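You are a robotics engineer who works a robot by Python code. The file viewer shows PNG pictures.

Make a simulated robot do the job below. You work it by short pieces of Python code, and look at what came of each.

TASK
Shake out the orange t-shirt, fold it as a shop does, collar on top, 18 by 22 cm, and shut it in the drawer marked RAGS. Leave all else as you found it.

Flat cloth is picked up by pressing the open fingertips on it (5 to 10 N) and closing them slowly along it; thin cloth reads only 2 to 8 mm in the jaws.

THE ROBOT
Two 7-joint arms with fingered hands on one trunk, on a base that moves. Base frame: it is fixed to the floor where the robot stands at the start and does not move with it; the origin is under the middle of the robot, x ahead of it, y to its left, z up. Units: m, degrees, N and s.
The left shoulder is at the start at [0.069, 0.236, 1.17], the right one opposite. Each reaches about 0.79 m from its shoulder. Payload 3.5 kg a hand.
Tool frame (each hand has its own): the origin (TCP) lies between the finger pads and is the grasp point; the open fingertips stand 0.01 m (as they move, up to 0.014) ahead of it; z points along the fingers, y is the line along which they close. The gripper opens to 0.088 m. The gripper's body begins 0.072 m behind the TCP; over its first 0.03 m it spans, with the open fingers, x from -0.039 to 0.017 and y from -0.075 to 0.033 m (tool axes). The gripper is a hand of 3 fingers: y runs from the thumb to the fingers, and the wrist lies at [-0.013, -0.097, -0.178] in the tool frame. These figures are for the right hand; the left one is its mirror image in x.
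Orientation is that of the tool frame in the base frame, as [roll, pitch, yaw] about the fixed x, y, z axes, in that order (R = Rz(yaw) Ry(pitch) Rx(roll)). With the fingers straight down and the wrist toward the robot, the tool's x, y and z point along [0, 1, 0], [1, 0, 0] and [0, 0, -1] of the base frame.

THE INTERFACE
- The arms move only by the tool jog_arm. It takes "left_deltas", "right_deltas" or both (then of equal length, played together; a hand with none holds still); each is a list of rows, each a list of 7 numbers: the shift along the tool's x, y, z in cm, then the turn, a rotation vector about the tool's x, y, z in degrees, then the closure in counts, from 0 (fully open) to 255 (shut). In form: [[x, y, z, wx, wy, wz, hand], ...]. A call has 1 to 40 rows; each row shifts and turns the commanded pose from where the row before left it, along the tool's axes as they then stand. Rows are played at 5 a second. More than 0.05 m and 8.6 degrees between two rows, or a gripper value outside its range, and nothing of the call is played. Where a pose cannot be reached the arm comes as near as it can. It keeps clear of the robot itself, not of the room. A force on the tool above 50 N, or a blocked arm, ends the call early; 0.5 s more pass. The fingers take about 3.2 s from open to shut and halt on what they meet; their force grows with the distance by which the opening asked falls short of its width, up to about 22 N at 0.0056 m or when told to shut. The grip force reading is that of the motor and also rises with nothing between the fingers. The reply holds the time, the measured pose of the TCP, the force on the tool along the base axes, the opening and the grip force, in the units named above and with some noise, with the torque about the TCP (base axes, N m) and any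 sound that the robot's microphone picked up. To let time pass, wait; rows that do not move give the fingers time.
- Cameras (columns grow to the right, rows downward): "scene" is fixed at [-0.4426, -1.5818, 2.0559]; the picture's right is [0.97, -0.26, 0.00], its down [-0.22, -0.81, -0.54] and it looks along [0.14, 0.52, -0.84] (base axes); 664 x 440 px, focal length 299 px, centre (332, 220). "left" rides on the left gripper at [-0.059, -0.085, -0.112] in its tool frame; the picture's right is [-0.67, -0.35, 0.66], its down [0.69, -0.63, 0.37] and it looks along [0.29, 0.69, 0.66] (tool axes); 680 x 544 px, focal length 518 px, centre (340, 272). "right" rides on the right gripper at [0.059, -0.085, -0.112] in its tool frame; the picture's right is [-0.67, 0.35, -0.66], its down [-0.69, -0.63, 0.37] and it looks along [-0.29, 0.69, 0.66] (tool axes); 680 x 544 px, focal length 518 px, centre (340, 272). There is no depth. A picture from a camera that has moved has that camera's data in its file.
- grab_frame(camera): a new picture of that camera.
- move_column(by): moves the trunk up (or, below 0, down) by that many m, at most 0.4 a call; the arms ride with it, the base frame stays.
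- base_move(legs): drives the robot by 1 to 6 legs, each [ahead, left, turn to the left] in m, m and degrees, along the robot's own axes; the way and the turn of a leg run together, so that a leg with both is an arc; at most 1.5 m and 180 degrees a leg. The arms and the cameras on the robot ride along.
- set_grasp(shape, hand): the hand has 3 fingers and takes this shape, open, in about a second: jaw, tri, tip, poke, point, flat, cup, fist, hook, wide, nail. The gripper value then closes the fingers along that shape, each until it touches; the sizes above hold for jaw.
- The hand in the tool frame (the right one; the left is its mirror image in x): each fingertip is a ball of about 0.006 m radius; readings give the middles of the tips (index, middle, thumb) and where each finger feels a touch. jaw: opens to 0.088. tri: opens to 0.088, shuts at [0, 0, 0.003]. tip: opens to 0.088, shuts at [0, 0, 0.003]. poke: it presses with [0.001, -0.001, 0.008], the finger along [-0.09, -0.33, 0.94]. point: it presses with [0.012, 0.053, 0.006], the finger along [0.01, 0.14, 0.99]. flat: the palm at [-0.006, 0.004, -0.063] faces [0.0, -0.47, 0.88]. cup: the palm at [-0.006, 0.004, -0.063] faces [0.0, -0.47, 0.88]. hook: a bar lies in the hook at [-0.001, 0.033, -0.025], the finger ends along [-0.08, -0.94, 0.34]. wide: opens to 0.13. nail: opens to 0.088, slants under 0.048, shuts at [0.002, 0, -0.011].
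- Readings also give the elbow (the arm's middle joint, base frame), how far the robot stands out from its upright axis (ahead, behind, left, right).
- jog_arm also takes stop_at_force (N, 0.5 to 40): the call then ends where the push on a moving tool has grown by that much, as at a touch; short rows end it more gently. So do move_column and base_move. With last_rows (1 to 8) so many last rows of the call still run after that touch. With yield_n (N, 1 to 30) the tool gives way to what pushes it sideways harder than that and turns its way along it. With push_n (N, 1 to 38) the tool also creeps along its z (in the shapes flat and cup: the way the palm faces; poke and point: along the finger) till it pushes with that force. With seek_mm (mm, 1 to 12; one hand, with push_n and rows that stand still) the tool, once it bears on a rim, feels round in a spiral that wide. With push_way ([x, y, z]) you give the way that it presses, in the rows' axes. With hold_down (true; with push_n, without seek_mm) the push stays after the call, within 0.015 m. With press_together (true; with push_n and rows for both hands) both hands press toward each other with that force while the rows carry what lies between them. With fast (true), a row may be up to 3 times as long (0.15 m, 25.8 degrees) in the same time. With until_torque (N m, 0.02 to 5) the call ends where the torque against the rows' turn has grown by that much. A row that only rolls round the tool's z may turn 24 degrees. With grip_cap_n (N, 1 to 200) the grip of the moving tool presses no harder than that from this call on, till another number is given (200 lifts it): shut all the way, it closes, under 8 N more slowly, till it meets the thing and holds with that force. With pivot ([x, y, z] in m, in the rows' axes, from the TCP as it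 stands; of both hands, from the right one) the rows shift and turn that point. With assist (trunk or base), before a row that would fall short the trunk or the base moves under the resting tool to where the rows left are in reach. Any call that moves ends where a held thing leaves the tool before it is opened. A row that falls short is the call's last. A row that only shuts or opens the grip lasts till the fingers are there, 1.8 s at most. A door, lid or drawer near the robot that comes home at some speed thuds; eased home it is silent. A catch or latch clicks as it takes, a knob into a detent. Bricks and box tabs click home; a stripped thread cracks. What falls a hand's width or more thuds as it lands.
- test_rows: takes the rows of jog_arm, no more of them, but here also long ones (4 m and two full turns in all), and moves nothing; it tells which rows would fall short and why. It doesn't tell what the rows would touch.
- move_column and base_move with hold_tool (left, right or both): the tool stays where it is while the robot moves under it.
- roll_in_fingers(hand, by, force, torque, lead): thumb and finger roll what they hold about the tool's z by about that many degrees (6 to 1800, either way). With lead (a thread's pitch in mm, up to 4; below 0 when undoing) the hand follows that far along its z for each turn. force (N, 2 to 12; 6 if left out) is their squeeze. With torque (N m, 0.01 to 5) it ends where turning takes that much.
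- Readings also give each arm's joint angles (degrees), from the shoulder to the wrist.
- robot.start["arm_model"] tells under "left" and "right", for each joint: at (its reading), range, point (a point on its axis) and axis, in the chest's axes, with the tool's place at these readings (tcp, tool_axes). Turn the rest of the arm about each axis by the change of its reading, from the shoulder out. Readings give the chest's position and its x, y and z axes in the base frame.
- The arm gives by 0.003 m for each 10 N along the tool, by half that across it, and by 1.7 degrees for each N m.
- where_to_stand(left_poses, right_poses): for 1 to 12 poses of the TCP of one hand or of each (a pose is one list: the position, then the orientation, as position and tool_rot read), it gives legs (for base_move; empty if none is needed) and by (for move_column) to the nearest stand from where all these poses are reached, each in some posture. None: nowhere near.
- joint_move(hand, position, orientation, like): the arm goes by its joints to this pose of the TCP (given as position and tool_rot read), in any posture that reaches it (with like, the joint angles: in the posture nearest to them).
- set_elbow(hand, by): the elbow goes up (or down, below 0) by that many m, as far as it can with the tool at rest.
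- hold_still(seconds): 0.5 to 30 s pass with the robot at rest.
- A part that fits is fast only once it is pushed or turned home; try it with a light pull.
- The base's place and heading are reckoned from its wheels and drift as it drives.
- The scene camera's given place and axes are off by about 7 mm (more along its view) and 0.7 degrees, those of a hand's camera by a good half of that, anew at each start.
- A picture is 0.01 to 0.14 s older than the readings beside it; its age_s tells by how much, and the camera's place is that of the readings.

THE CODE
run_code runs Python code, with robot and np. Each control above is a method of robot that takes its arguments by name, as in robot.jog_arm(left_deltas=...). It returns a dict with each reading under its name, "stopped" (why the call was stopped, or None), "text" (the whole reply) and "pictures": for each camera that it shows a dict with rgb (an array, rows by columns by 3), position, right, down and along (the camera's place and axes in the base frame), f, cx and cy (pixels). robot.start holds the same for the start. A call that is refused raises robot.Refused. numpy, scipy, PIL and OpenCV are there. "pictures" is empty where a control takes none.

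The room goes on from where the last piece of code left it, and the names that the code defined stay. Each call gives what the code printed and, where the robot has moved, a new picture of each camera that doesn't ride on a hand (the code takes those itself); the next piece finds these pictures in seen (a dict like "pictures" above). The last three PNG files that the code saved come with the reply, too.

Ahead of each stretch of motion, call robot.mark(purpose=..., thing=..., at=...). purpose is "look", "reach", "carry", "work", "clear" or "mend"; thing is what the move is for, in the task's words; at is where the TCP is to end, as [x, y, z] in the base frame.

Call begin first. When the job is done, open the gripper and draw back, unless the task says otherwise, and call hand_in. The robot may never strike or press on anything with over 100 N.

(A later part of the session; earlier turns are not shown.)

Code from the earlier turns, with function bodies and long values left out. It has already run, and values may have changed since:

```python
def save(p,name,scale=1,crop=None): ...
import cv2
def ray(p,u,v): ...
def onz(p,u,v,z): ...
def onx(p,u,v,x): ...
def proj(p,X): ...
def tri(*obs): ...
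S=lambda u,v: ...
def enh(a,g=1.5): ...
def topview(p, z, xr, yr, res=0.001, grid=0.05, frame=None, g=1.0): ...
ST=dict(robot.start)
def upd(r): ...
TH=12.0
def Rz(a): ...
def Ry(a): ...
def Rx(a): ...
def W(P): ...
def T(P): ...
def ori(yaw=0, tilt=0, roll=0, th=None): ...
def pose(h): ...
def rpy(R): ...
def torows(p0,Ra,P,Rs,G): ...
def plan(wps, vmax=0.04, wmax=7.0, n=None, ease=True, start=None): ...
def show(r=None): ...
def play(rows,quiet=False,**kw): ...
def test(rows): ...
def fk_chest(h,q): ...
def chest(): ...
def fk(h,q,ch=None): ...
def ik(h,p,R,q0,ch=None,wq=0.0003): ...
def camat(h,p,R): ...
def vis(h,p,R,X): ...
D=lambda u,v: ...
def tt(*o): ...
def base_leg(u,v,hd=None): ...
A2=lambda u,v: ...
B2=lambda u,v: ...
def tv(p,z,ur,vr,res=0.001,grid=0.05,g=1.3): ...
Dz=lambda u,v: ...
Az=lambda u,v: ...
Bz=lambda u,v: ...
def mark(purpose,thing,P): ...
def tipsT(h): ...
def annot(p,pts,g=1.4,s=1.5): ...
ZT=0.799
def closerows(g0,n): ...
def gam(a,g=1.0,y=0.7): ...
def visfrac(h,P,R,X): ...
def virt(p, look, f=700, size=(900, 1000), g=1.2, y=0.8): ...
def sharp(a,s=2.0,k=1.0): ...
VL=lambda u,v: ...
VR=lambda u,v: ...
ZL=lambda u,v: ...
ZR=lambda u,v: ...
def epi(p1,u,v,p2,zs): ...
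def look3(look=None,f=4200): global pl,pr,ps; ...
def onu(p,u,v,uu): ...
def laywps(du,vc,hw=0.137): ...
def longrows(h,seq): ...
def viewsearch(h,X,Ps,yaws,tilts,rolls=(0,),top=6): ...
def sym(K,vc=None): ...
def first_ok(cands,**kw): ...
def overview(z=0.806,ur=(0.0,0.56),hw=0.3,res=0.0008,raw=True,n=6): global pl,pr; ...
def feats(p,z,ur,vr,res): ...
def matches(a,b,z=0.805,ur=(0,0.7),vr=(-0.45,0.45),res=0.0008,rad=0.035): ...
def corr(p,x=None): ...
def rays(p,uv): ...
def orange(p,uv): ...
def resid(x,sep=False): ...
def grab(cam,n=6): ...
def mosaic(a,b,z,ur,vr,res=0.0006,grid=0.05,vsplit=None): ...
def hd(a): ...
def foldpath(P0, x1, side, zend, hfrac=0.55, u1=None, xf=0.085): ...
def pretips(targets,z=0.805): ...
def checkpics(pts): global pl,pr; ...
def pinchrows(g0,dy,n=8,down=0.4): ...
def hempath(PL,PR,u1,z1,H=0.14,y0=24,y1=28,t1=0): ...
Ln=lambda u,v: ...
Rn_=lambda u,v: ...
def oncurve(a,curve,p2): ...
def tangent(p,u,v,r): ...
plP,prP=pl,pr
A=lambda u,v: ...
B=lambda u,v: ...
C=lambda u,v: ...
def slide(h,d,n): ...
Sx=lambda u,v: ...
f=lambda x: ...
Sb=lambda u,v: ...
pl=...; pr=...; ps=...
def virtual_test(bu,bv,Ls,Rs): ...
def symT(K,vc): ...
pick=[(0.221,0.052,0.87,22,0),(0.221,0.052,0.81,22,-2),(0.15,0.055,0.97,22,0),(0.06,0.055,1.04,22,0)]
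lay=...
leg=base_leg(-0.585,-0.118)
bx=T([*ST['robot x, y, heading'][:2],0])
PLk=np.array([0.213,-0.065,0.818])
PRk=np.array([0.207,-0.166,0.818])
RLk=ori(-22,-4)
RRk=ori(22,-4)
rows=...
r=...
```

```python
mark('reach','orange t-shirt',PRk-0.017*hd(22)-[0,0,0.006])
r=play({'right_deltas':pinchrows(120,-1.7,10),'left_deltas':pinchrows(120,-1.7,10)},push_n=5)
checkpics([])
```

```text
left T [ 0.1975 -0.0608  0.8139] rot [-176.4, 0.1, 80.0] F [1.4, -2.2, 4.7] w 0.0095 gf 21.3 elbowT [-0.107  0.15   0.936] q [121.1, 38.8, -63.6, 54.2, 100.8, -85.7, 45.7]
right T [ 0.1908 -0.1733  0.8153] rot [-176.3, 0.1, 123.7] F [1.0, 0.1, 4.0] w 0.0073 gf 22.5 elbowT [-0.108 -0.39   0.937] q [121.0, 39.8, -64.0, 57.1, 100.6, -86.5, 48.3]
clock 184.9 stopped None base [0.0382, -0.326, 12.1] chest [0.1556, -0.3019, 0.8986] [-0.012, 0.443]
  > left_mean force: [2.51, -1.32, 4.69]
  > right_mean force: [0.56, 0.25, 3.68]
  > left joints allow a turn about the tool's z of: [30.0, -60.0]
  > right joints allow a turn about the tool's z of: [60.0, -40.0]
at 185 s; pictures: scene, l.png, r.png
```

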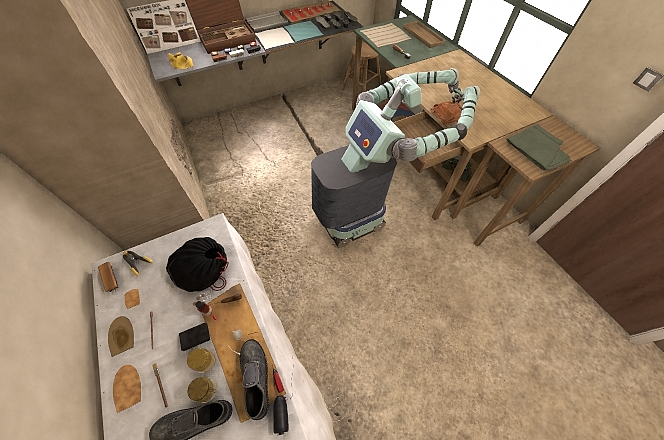

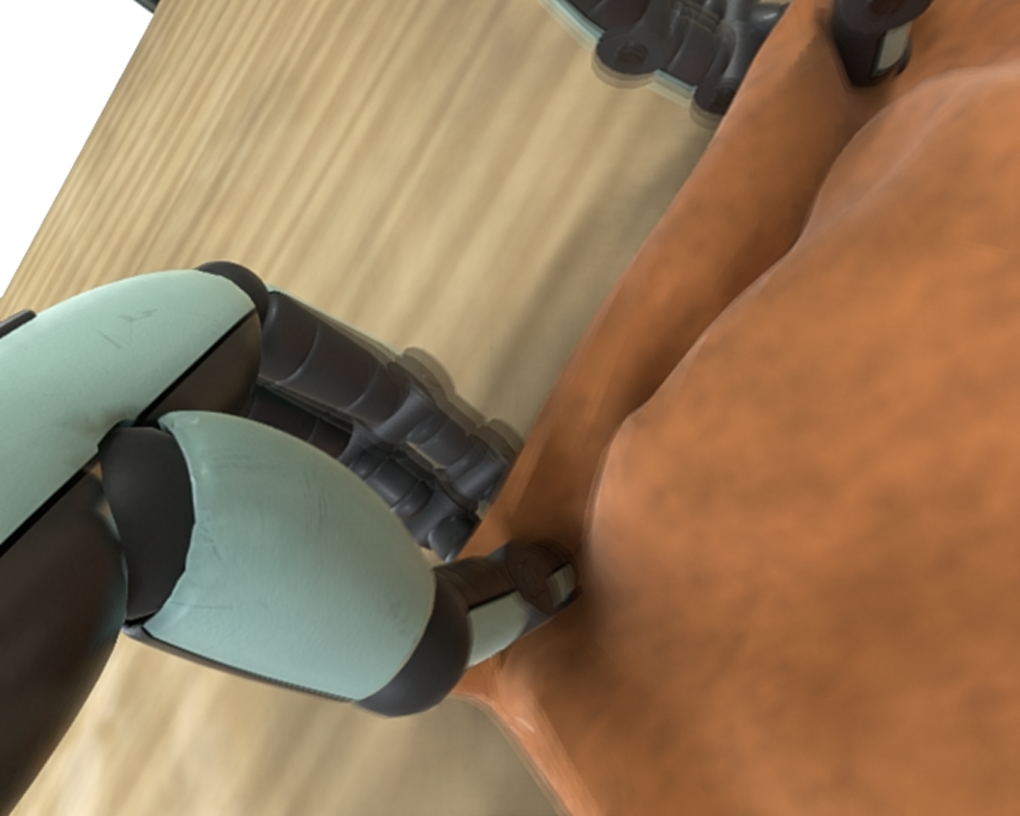

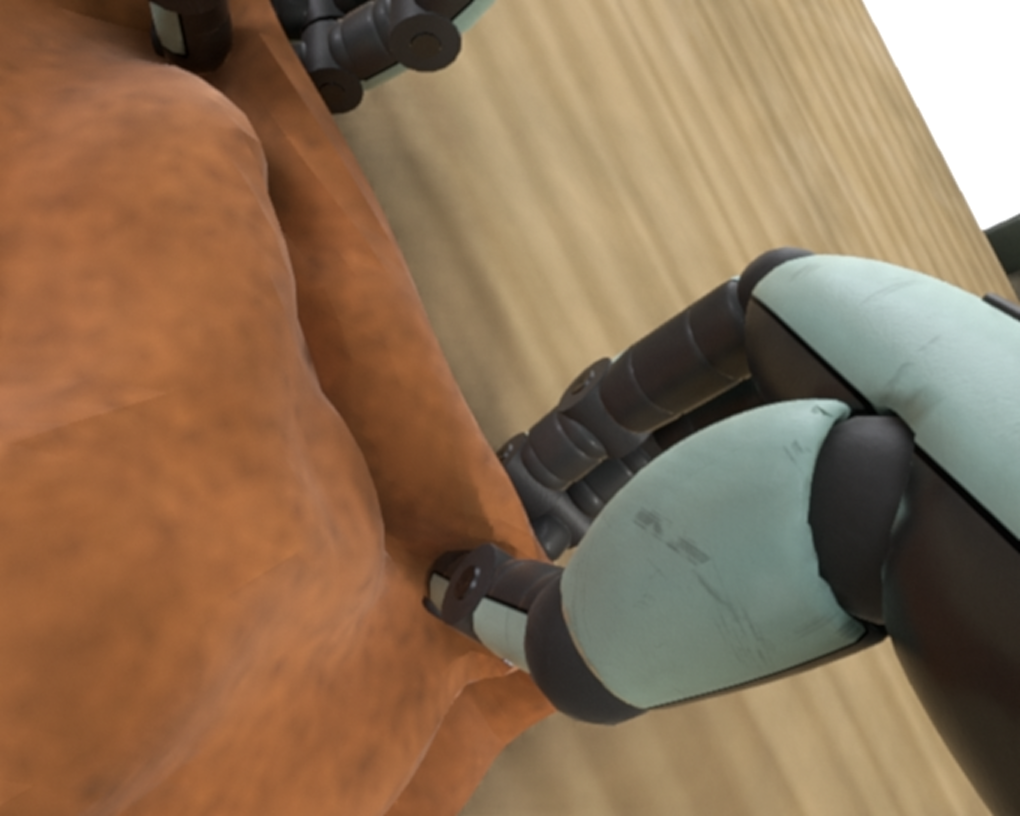

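```python
PL=T(pose('left')[0]); PR=T(pose('right')[0]); vcP=(PL[1]+PR[1])/2; hw=(PL[1]-PR[1])/2+0.001; print(vcP,hw)
def both(K,du=0.0):
    return {'left':[(W([u+du,vc+hw,z]),ori(-y,t),255) for u,vc,z,y,t in K],'right':[(W([u-du,vc-hw,z]),ori(y,t),255) for u,vc,z,y,t in K]}
rows=first_ok([both([(0.188,vcP,0.86,22,-3),(0.15,vcP,0.955,22,-1),(0.095,vcP,1.02,22,0),(0.075,vcP,1.05,22,0)])],vmax=0.022)
if rows:
    mark('carry','orange t-shirt',[0.075,vcP-hw,1.05])
    r=play(rows); look3([0.07,vcP,0.93],6000)
```

```text
-0.11702581697207992 0.05723967514828304
0 15 every row is in reach

left T [ 0.0757 -0.0583  1.0476] rot [-179.7, -0.1, 79.7] F [1.8, -1.7, 0.0] w 0.008 gf 22.8 elbowT [-0.157  0.175  1.062] q [145.2, 49.0, -62.4, 66.2, 125.6, -113.9, 67.6]
right T [ 0.0752 -0.1741  1.0479] rot [-179.7, -0.2, 124.2] F [-1.0, 1.5, 0.3] w 0.0063 gf 22.1 elbowT [-0.154 -0.408  1.059] q [144.4, 48.2, -60.3, 66.0, 124.9, -115.3, 68.6]
clock 188.7 stopped None base [0.0382, -0.326, 12.1] chest [0.156, -0.3016, 0.8987] [-0.012, 0.443]
  > left joints allow a turn about the tool's z of: [60.0, -80.0]
  > right joints allow a turn about the tool's z of: [80.0, -60.0]
at 190 s; pictures: scene, l.png, r.png, s.png
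```

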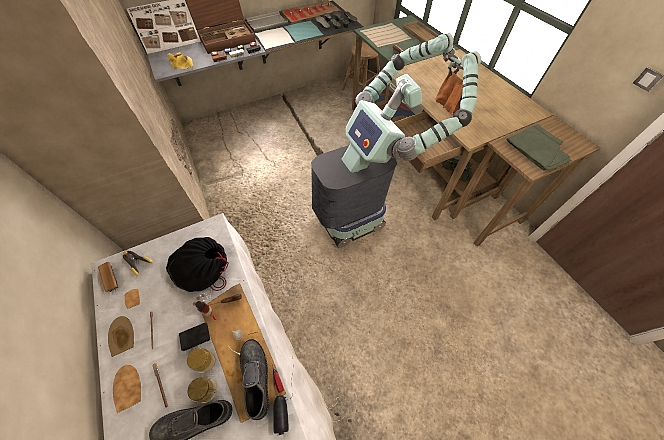

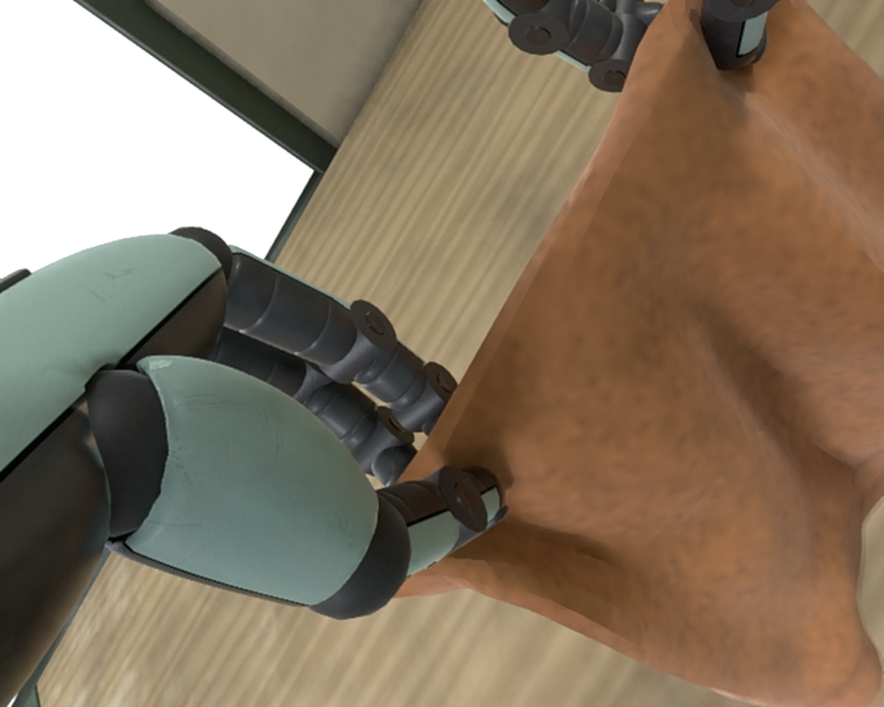

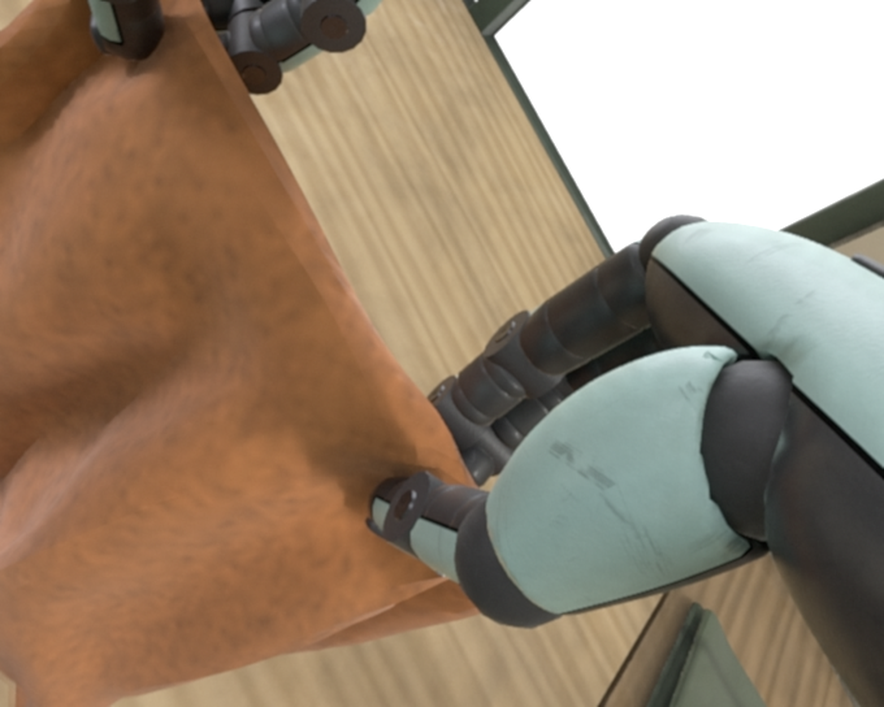

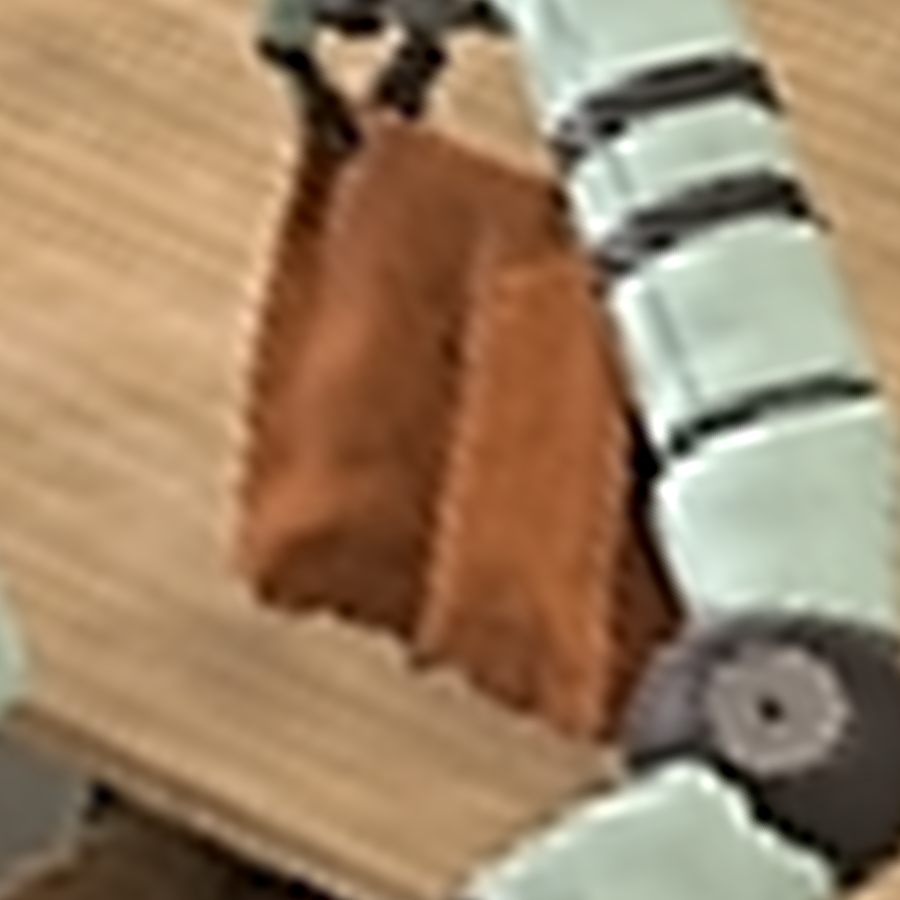

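```python
cs=corr(dict(grab('scene',10),h='scene')); vs=virt(ps,[0.07,vcP,0.93],6000,(900,900),1.0,1.0); vs2=virt(cs,[0.07,vcP,0.93],6000,(900,900),1.0,1.0)
def onv(p,u,v,vv):
    o,d=ray(p,u,v); o=T(o); d=d@Rz(TH); return (o+d*(vv-o[1])/d[1]).round(3)
im=vs2['rgb'].copy()
for u in(0.0,0.04,0.075,0.11):
    for v,c in((-0.207,(0,255,255)),(-0.027,(0,255,0))):
        a,b=proj(vs2,W([[u,v,1.05],[u,v,0.85]])).astype(int); cv2.line(im,tuple(a.tolist()),tuple(b.tolist()),c,1); cv2.putText(im,str(u),tuple(b.tolist()),0,0.45,c,1)
save(im,'s.png')
m=matches(pl,pr,0.95,(-0.05,0.2),(-0.25,0.0),0.0004,0.12) if False else []
a=virt(pl,[0.06,vcP,0.95],700,(800,800),1.4); b=virt(pr,[0.06,vcP,0.95],700,(800,800),1.2); save(np.hstack([a['rgb'],b['rgb']]),'v.png')
```

```text
at 190 s; pictures: s.png, v.png
```

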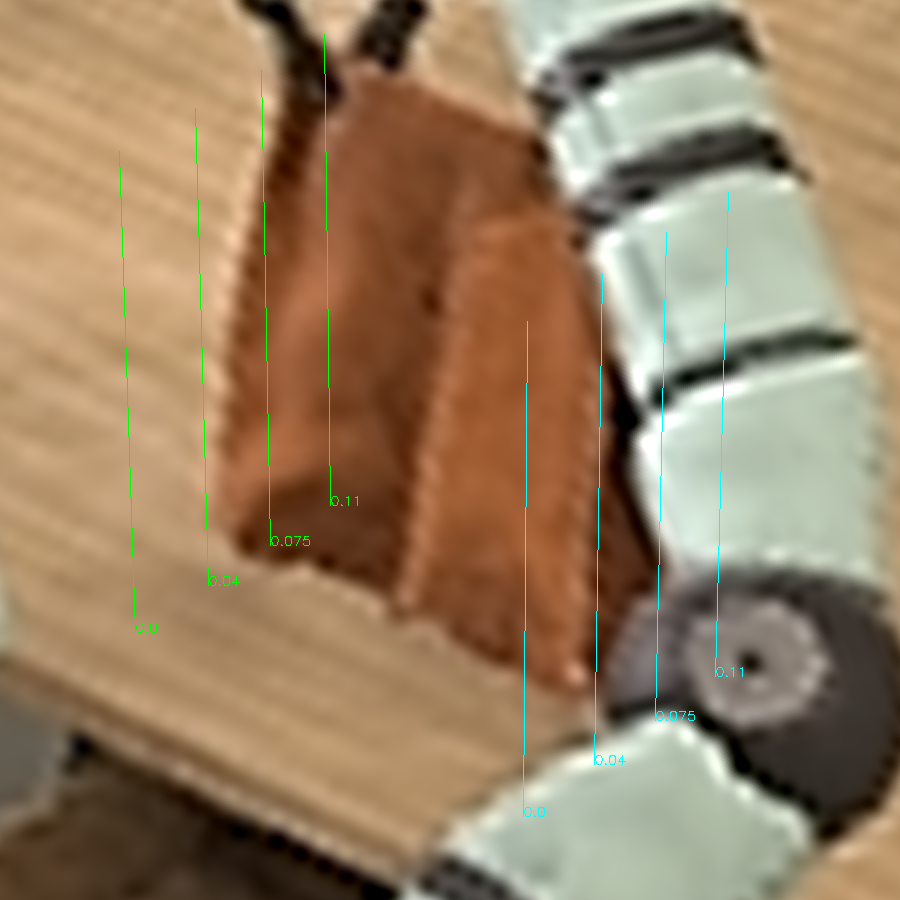

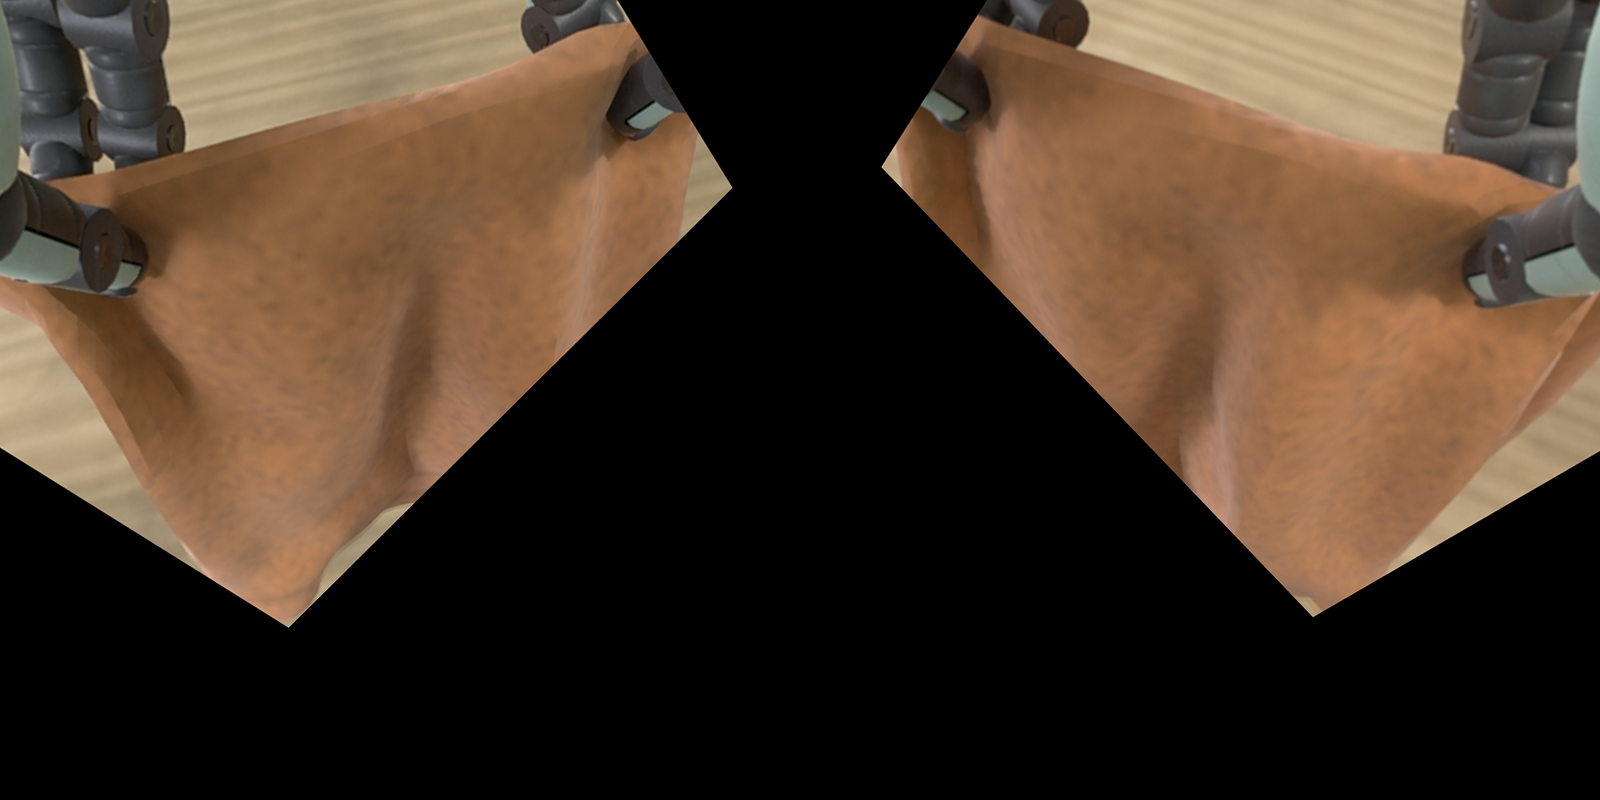

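```python
leg=base_leg(-0.695,-0.16); print(leg)
mark('carry','orange t-shirt',[-0.035,-0.217,1.048])
r=upd(robot.base_move(legs=[leg])); show(r); bx=T([*ST['robot x, y, heading'][:2],0]); print(bx)
pl=grab('left',4); pr=grab('right',4); cs=corr(dict(grab('scene',8),h='scene'))
pts=[[0.012,v,ZT] for v in(0.05,0,-0.05,-0.25,-0.3,-0.35)]
save(annot(pl,pts,1.35),'l.png'); save(annot(pr,pts,1.1),'r.png')
vs2=virt(cs,[-0.1,-0.17,0.82],3800,(1000,900),1.0,1.0); im=vs2['rgb'].copy()
for z,c in((0.695,(0,255,255)),(0.757,(0,255,0))):
    cv2.polylines(im,[proj(vs2,W([[0.0,0.005,z],[-0.268,0.005,z],[-0.268,-0.368,z],[0,-0.368,z]])).astype(np.int32)],False,c,1,cv2.LINE_AA)
save(im,'s.png')
```

```text
[-0.1111, -0.0427, -0.1]
left T [-0.035  -0.1031  1.0471] rot [-179.6, 0.0, 79.6] F [0.4, -2.1, 0.6] w 0.008 gf 21.9 elbowT [-0.268  0.131  1.062] q [145.2, 48.9, -62.4, 66.1, 125.6, -113.9, 67.6]
right T [-0.0355 -0.2187  1.0468] rot [-179.6, -0.2, 124.1] F [-2.1, 0.9, 1.7] w 0.0063 gf 21.5 elbowT [-0.266 -0.452  1.059] q [144.3, 48.1, -60.3, 65.9, 124.9, -115.3, 68.5]
clock 191.7 stopped None base [-0.0628, -0.3918, 11.7] chest [0.0562, -0.3667, 0.8986] [-0.012, 0.442]
[-0.69639176 -0.16051975  0.        ]
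at 193 s; pictures: scene, l.png, r.png, s.png
```

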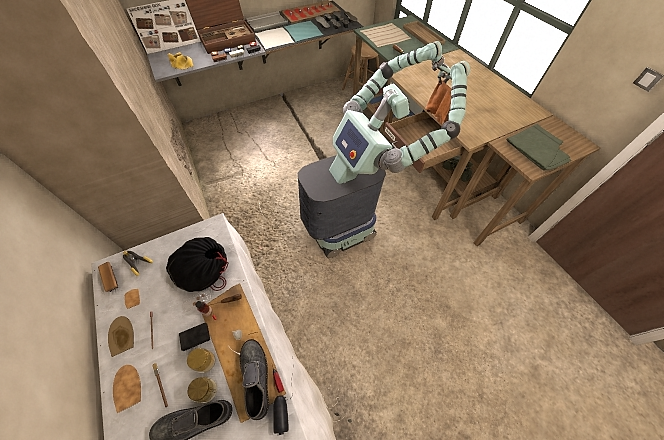

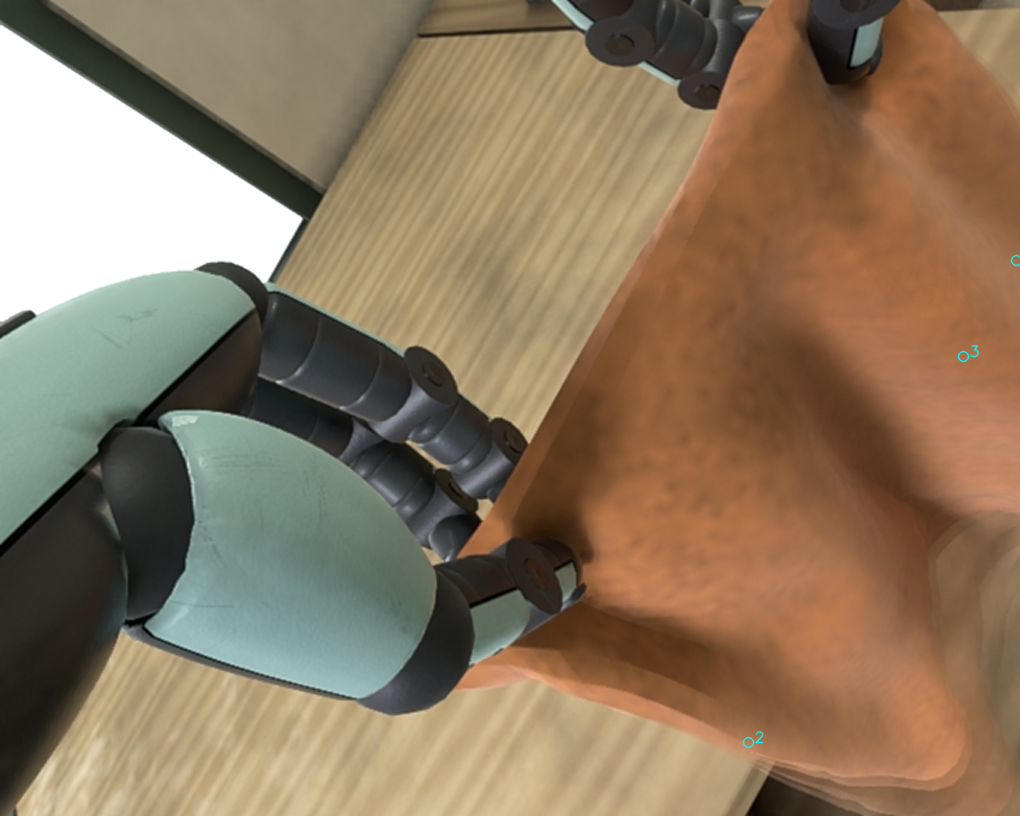

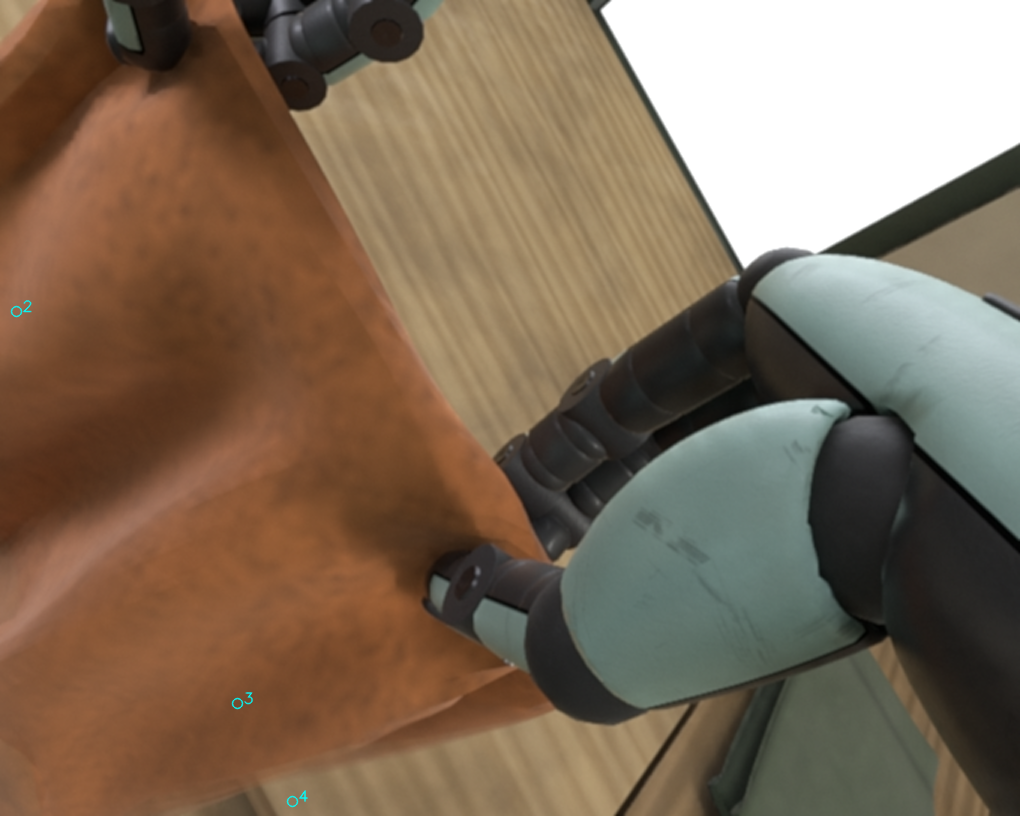

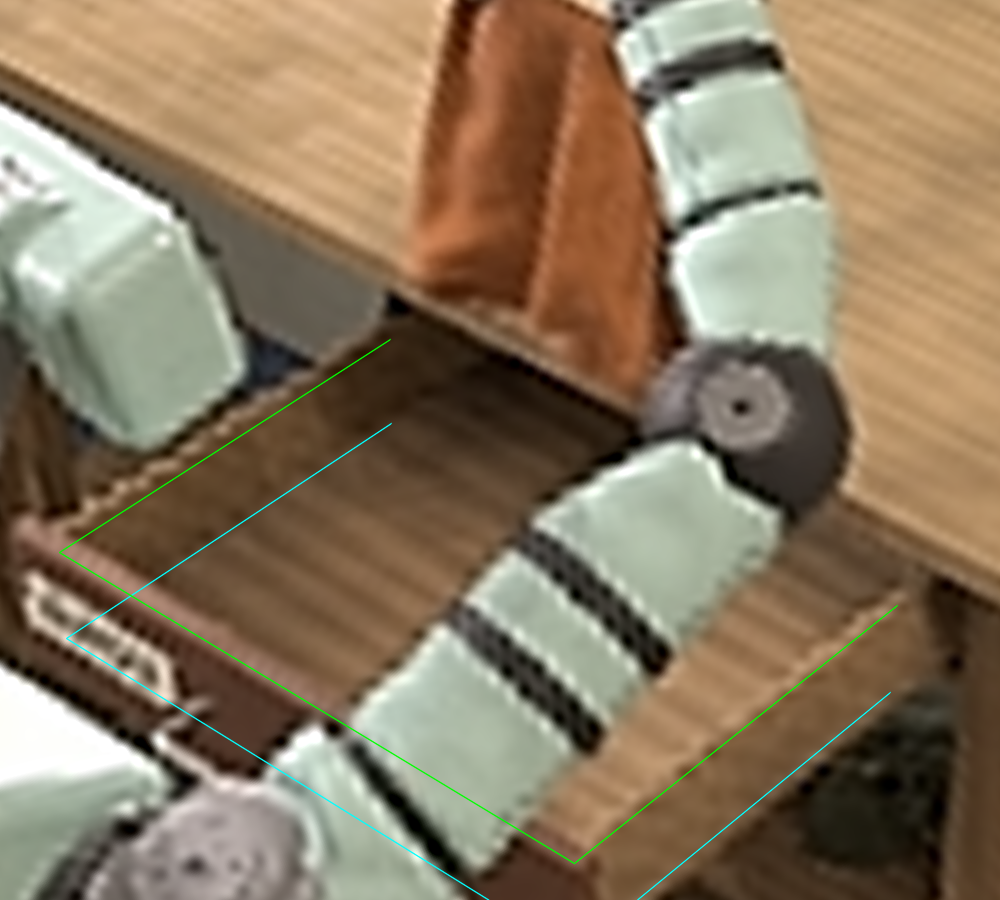

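```python
print(T(onz(pl,755/1.5,768/1.5,ZT)).round(3),T(onz(pr,268/1.5,790/1.5,ZT)).round(3))
PL=T(pose('left')[0]); PR=T(pose('right')[0]); vcP=(PL[1]+PR[1])/2; hw=(PL[1]-PR[1])/2
K=[(-0.039,vcP,0.98,22,0),(-0.036,vcP,0.915,22,0),(-0.056,vcP,0.88,22,0),(-0.10,vcP,0.862,23,-2),(-0.16,vcP,0.823,24,-7),(-0.204,vcP,0.77,26,-12),(-0.220,vcP,0.732,27,-15)]
rows=first_ok([both(K)],vmax=0.02)
if rows:
    mark('carry','orange t-shirt into the drawer marked RAGS',[-0.22,vcP-hw,0.732])
    r=play(rows); look3([-0.1,-0.17,0.75],4500)
```

```text
[ 0.004 -0.043  0.799] [ 0.005 -0.289  0.799]
0 25 every row is in reach

left T [-0.2206 -0.1034  0.7323] rot [-165.2, 0.0, 75.1] F [0.5, -2.9, 0.6] w 0.0063 gf 22.5 elbowT [-0.255  0.217  0.944] q [118.0, 61.3, -74.0, 132.0, 106.1, -95.6, 101.8]
right T [-0.221  -0.2178  0.7317] rot [-165.2, 0.0, 128.8] F [0.7, 1.7, 2.2] w 0.0049 gf 21.9 elbowT [-0.256 -0.539  0.937] q [116.5, 60.5, -72.3, 131.8, 106.3, -97.2, 102.2]
clock 200.5 stopped None base [-0.0627, -0.3918, 11.7] chest [0.0554, -0.3669, 0.8988] [-0.012, 0.442]
  > left joints allow a turn about the tool's z of: [110.0, -50.0]
  > right joints allow a turn about the tool's z of: [50.0, -110.0]
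at 202 s; pictures: scene, l.png, r.png, s.png
```

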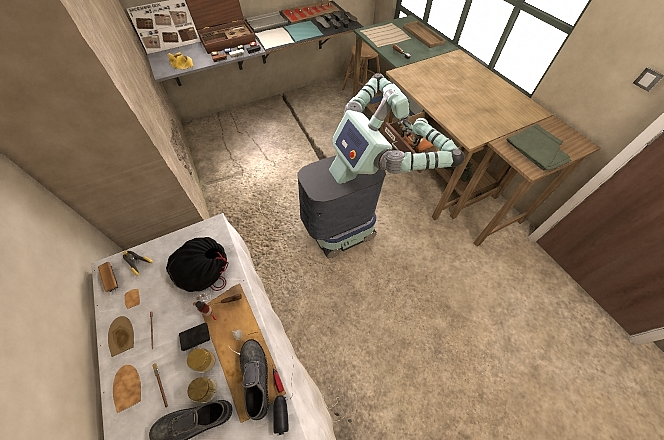

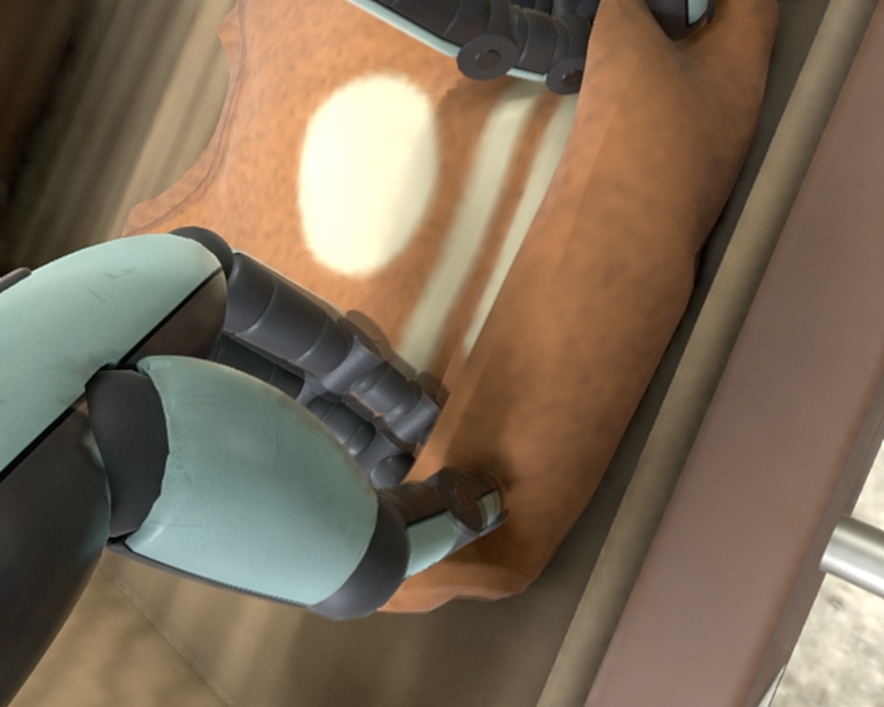

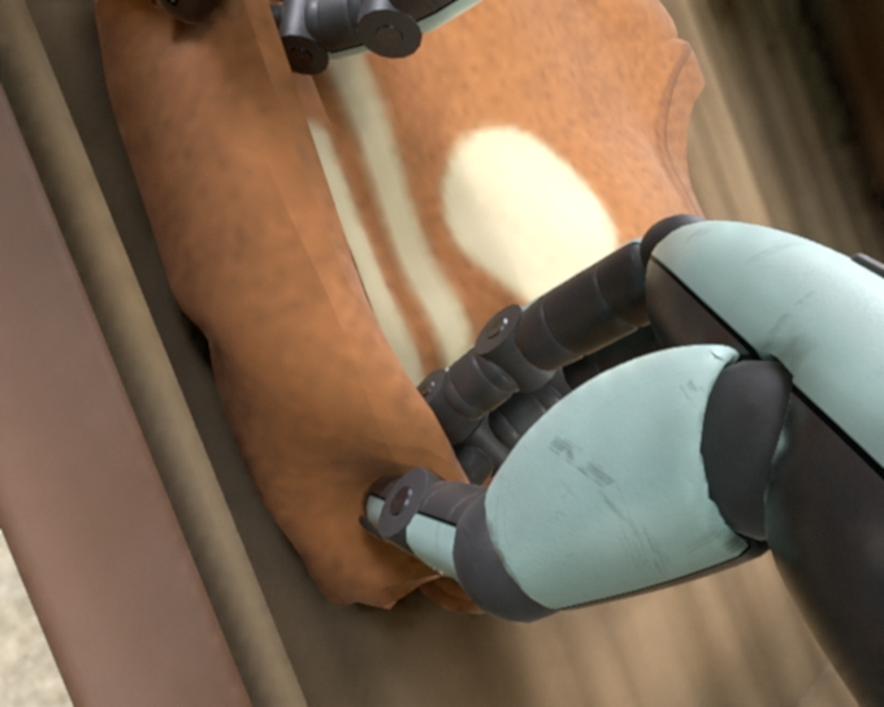

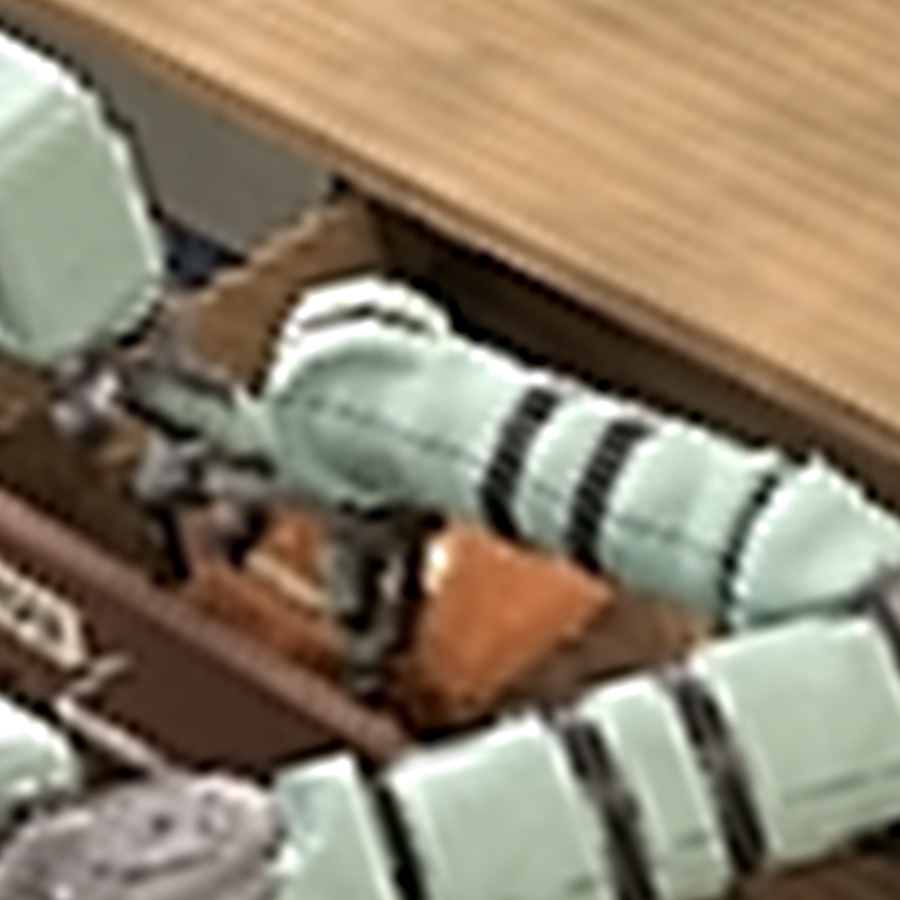

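```python
pl=grab('left',6); pr=grab('right',6)
La=lambda u,v:(pl,u/1.3,v/1.3); Ra=lambda u,v:(pr,u/1.3,v/1.3)
for z in(0.755,0.765,0.774): print(z,'inner wall',[T(onz(*La(*q),z))[:2].round(3).tolist() for q in[(830,0),(537,707)]],[T(onz(*Ra(*q),z))[:2].round(3).tolist() for q in[(22,0),(305,707)]],'panel',[T(onz(*La(*q),z))[:2].round(3).tolist() for q in[(583,707)]],[T(onz(*Ra(*q),z))[:2].round(3).tolist() for q in[(253,707)]])
print('circle',tt(La(368,175),Ra(530,218)))
print('L neck',tt(La(128,210),Ra(702,82)))
print('stripe',tt(La(470,350),Ra(315,122)))
print('R neck on z',[T(onz(*La(220,35),z)).round(3) for z in(0.71,0.72)])
print('fold ridge',[T(onz(*La(520,255),z)).round(3) for z in(0.745,0.755)],[T(onz(*Ra(340,225),z)).round(3) for z in(0.745,0.755)])
print('near bulge',[T(onz(*La(690,290),z)).round(3) for z in(0.72,0.73)],[T(onz(*Ra(200,335),z)).round(3) for z in(0.72,0.73)])
print('floor junction',[T(onz(*La(*q),z))[:2].round(3).tolist() for z in(0.695,0.70,0.705) for q in[(105,565),(230,707)]])
```

```text
0.755 inner wall [[-0.265, -0.204], [-0.265, -0.086]] [[-0.265, -0.121], [-0.266, -0.232]] panel [[-0.271, -0.09]] [[-0.273, -0.227]]
0.765 inner wall [[-0.268, -0.198], [-0.268, -0.09]] [[-0.268, -0.128], [-0.269, -0.227]] panel [[-0.274, -0.094]] [[-0.275, -0.223]]
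0.774 inner wall [[-0.271, -0.192], [-0.271, -0.095]] [[-0.27, -0.134], [-0.271, -0.223]] panel [[-0.276, -0.098]] [[-0.276, -0.22]]
circle (array([-0.1596, -0.168 ,  0.7303]), [0.0002, 0.0002])
L neck (array([-0.031 , -0.1345,  0.7195]), [0.0011, 0.0011])
stripe (array([-0.2111, -0.1339,  0.7295]), [0.0005, 0.0005])
R neck on z [array([-0.029, -0.215,  0.71 ]), array([-0.046, -0.21 ,  0.72 ])]
fold ridge [array([-0.224, -0.156,  0.745]), array([-0.231, -0.154,  0.755])] [array([-0.224, -0.161,  0.745]), array([-0.23 , -0.164,  0.755])]
near bulge [array([-0.251, -0.163,  0.72 ]), array([-0.254, -0.161,  0.73 ])] [array([-0.249, -0.17 ,  0.72 ]), array([-0.252, -0.171,  0.73 ])]
floor junction [[-0.064, 0.003], [-0.154, 0.005], [-0.071, -0.002], [-0.158, 0.0], [-0.078, -0.006], [-0.163, -0.004]]
at 206 s; pictures: none, as the robot has not moved
```

```python
r0=first_ok([both([(-0.222,vcP,0.725,27,-13)])],vmax=0.01,ease=False)
if r0:
    mark('carry','orange t-shirt into the drawer marked RAGS',[-0.222,vcP-hw,0.725]); r=play(r0,stop_at_force=6,quiet=True); print(r['stopped'])
    mark('clear','orange t-shirt',[-0.19,vcP-0.11,0.92])
    r=play({'left_deltas':[[0,0,0,0,0,0,185]],'right_deltas':[[0,0,0,0,0,0,185]]},quiet=True)
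    rows=first_ok([sym([(-0.228,hw+0.002,0.745,27,-13,185),(-0.236,hw+0.006,0.785,28,-14,180),(u-0.015,0.085,0.85,32,-20,170),(u,0.11,0.93,34,-24,160)],vcP) for u in(-0.2,-0.18,-0.16)],vmax=0.03)
    if rows:
        r=play(rows); VC=vcP; overview(0.72,(-0.32,0.04),0.16,0.0005)
```

```text
0 1 every row is in reach

None
0 9 every row is in reach

left T [-0.1993 -0.0512  0.9301] rot [-155.9, 0.2, 67.9] F [0.3, -1.4, -1.1] w 0.0315 gf 0.0 elbowT [-0.3    0.226  1.045] q [142.1, 68.5, -70.9, 106.8, 153.5, -117.4, 79.7]
right T [-0.2004 -0.2701  0.9299] rot [-156.1, -0.1, 136.1] F [0.0, -0.4, 1.7] w 0.0318 gf 0.0 elbowT [-0.298 -0.547  1.04 ] q [140.3, 67.8, -68.3, 106.9, 153.6, -119.2, 81.4]
clock 215.2 stopped None base [-0.0627, -0.3918, 11.7] chest [0.0552, -0.3669, 0.899] [-0.012, 0.442]
  > left joints allow a turn about the tool's z of: [30.0, -60.0]
  > right joints allow a turn about the tool's z of: [60.0, -30.0]
at 215 s; pictures: scene, t.png, l.png, r.png
```

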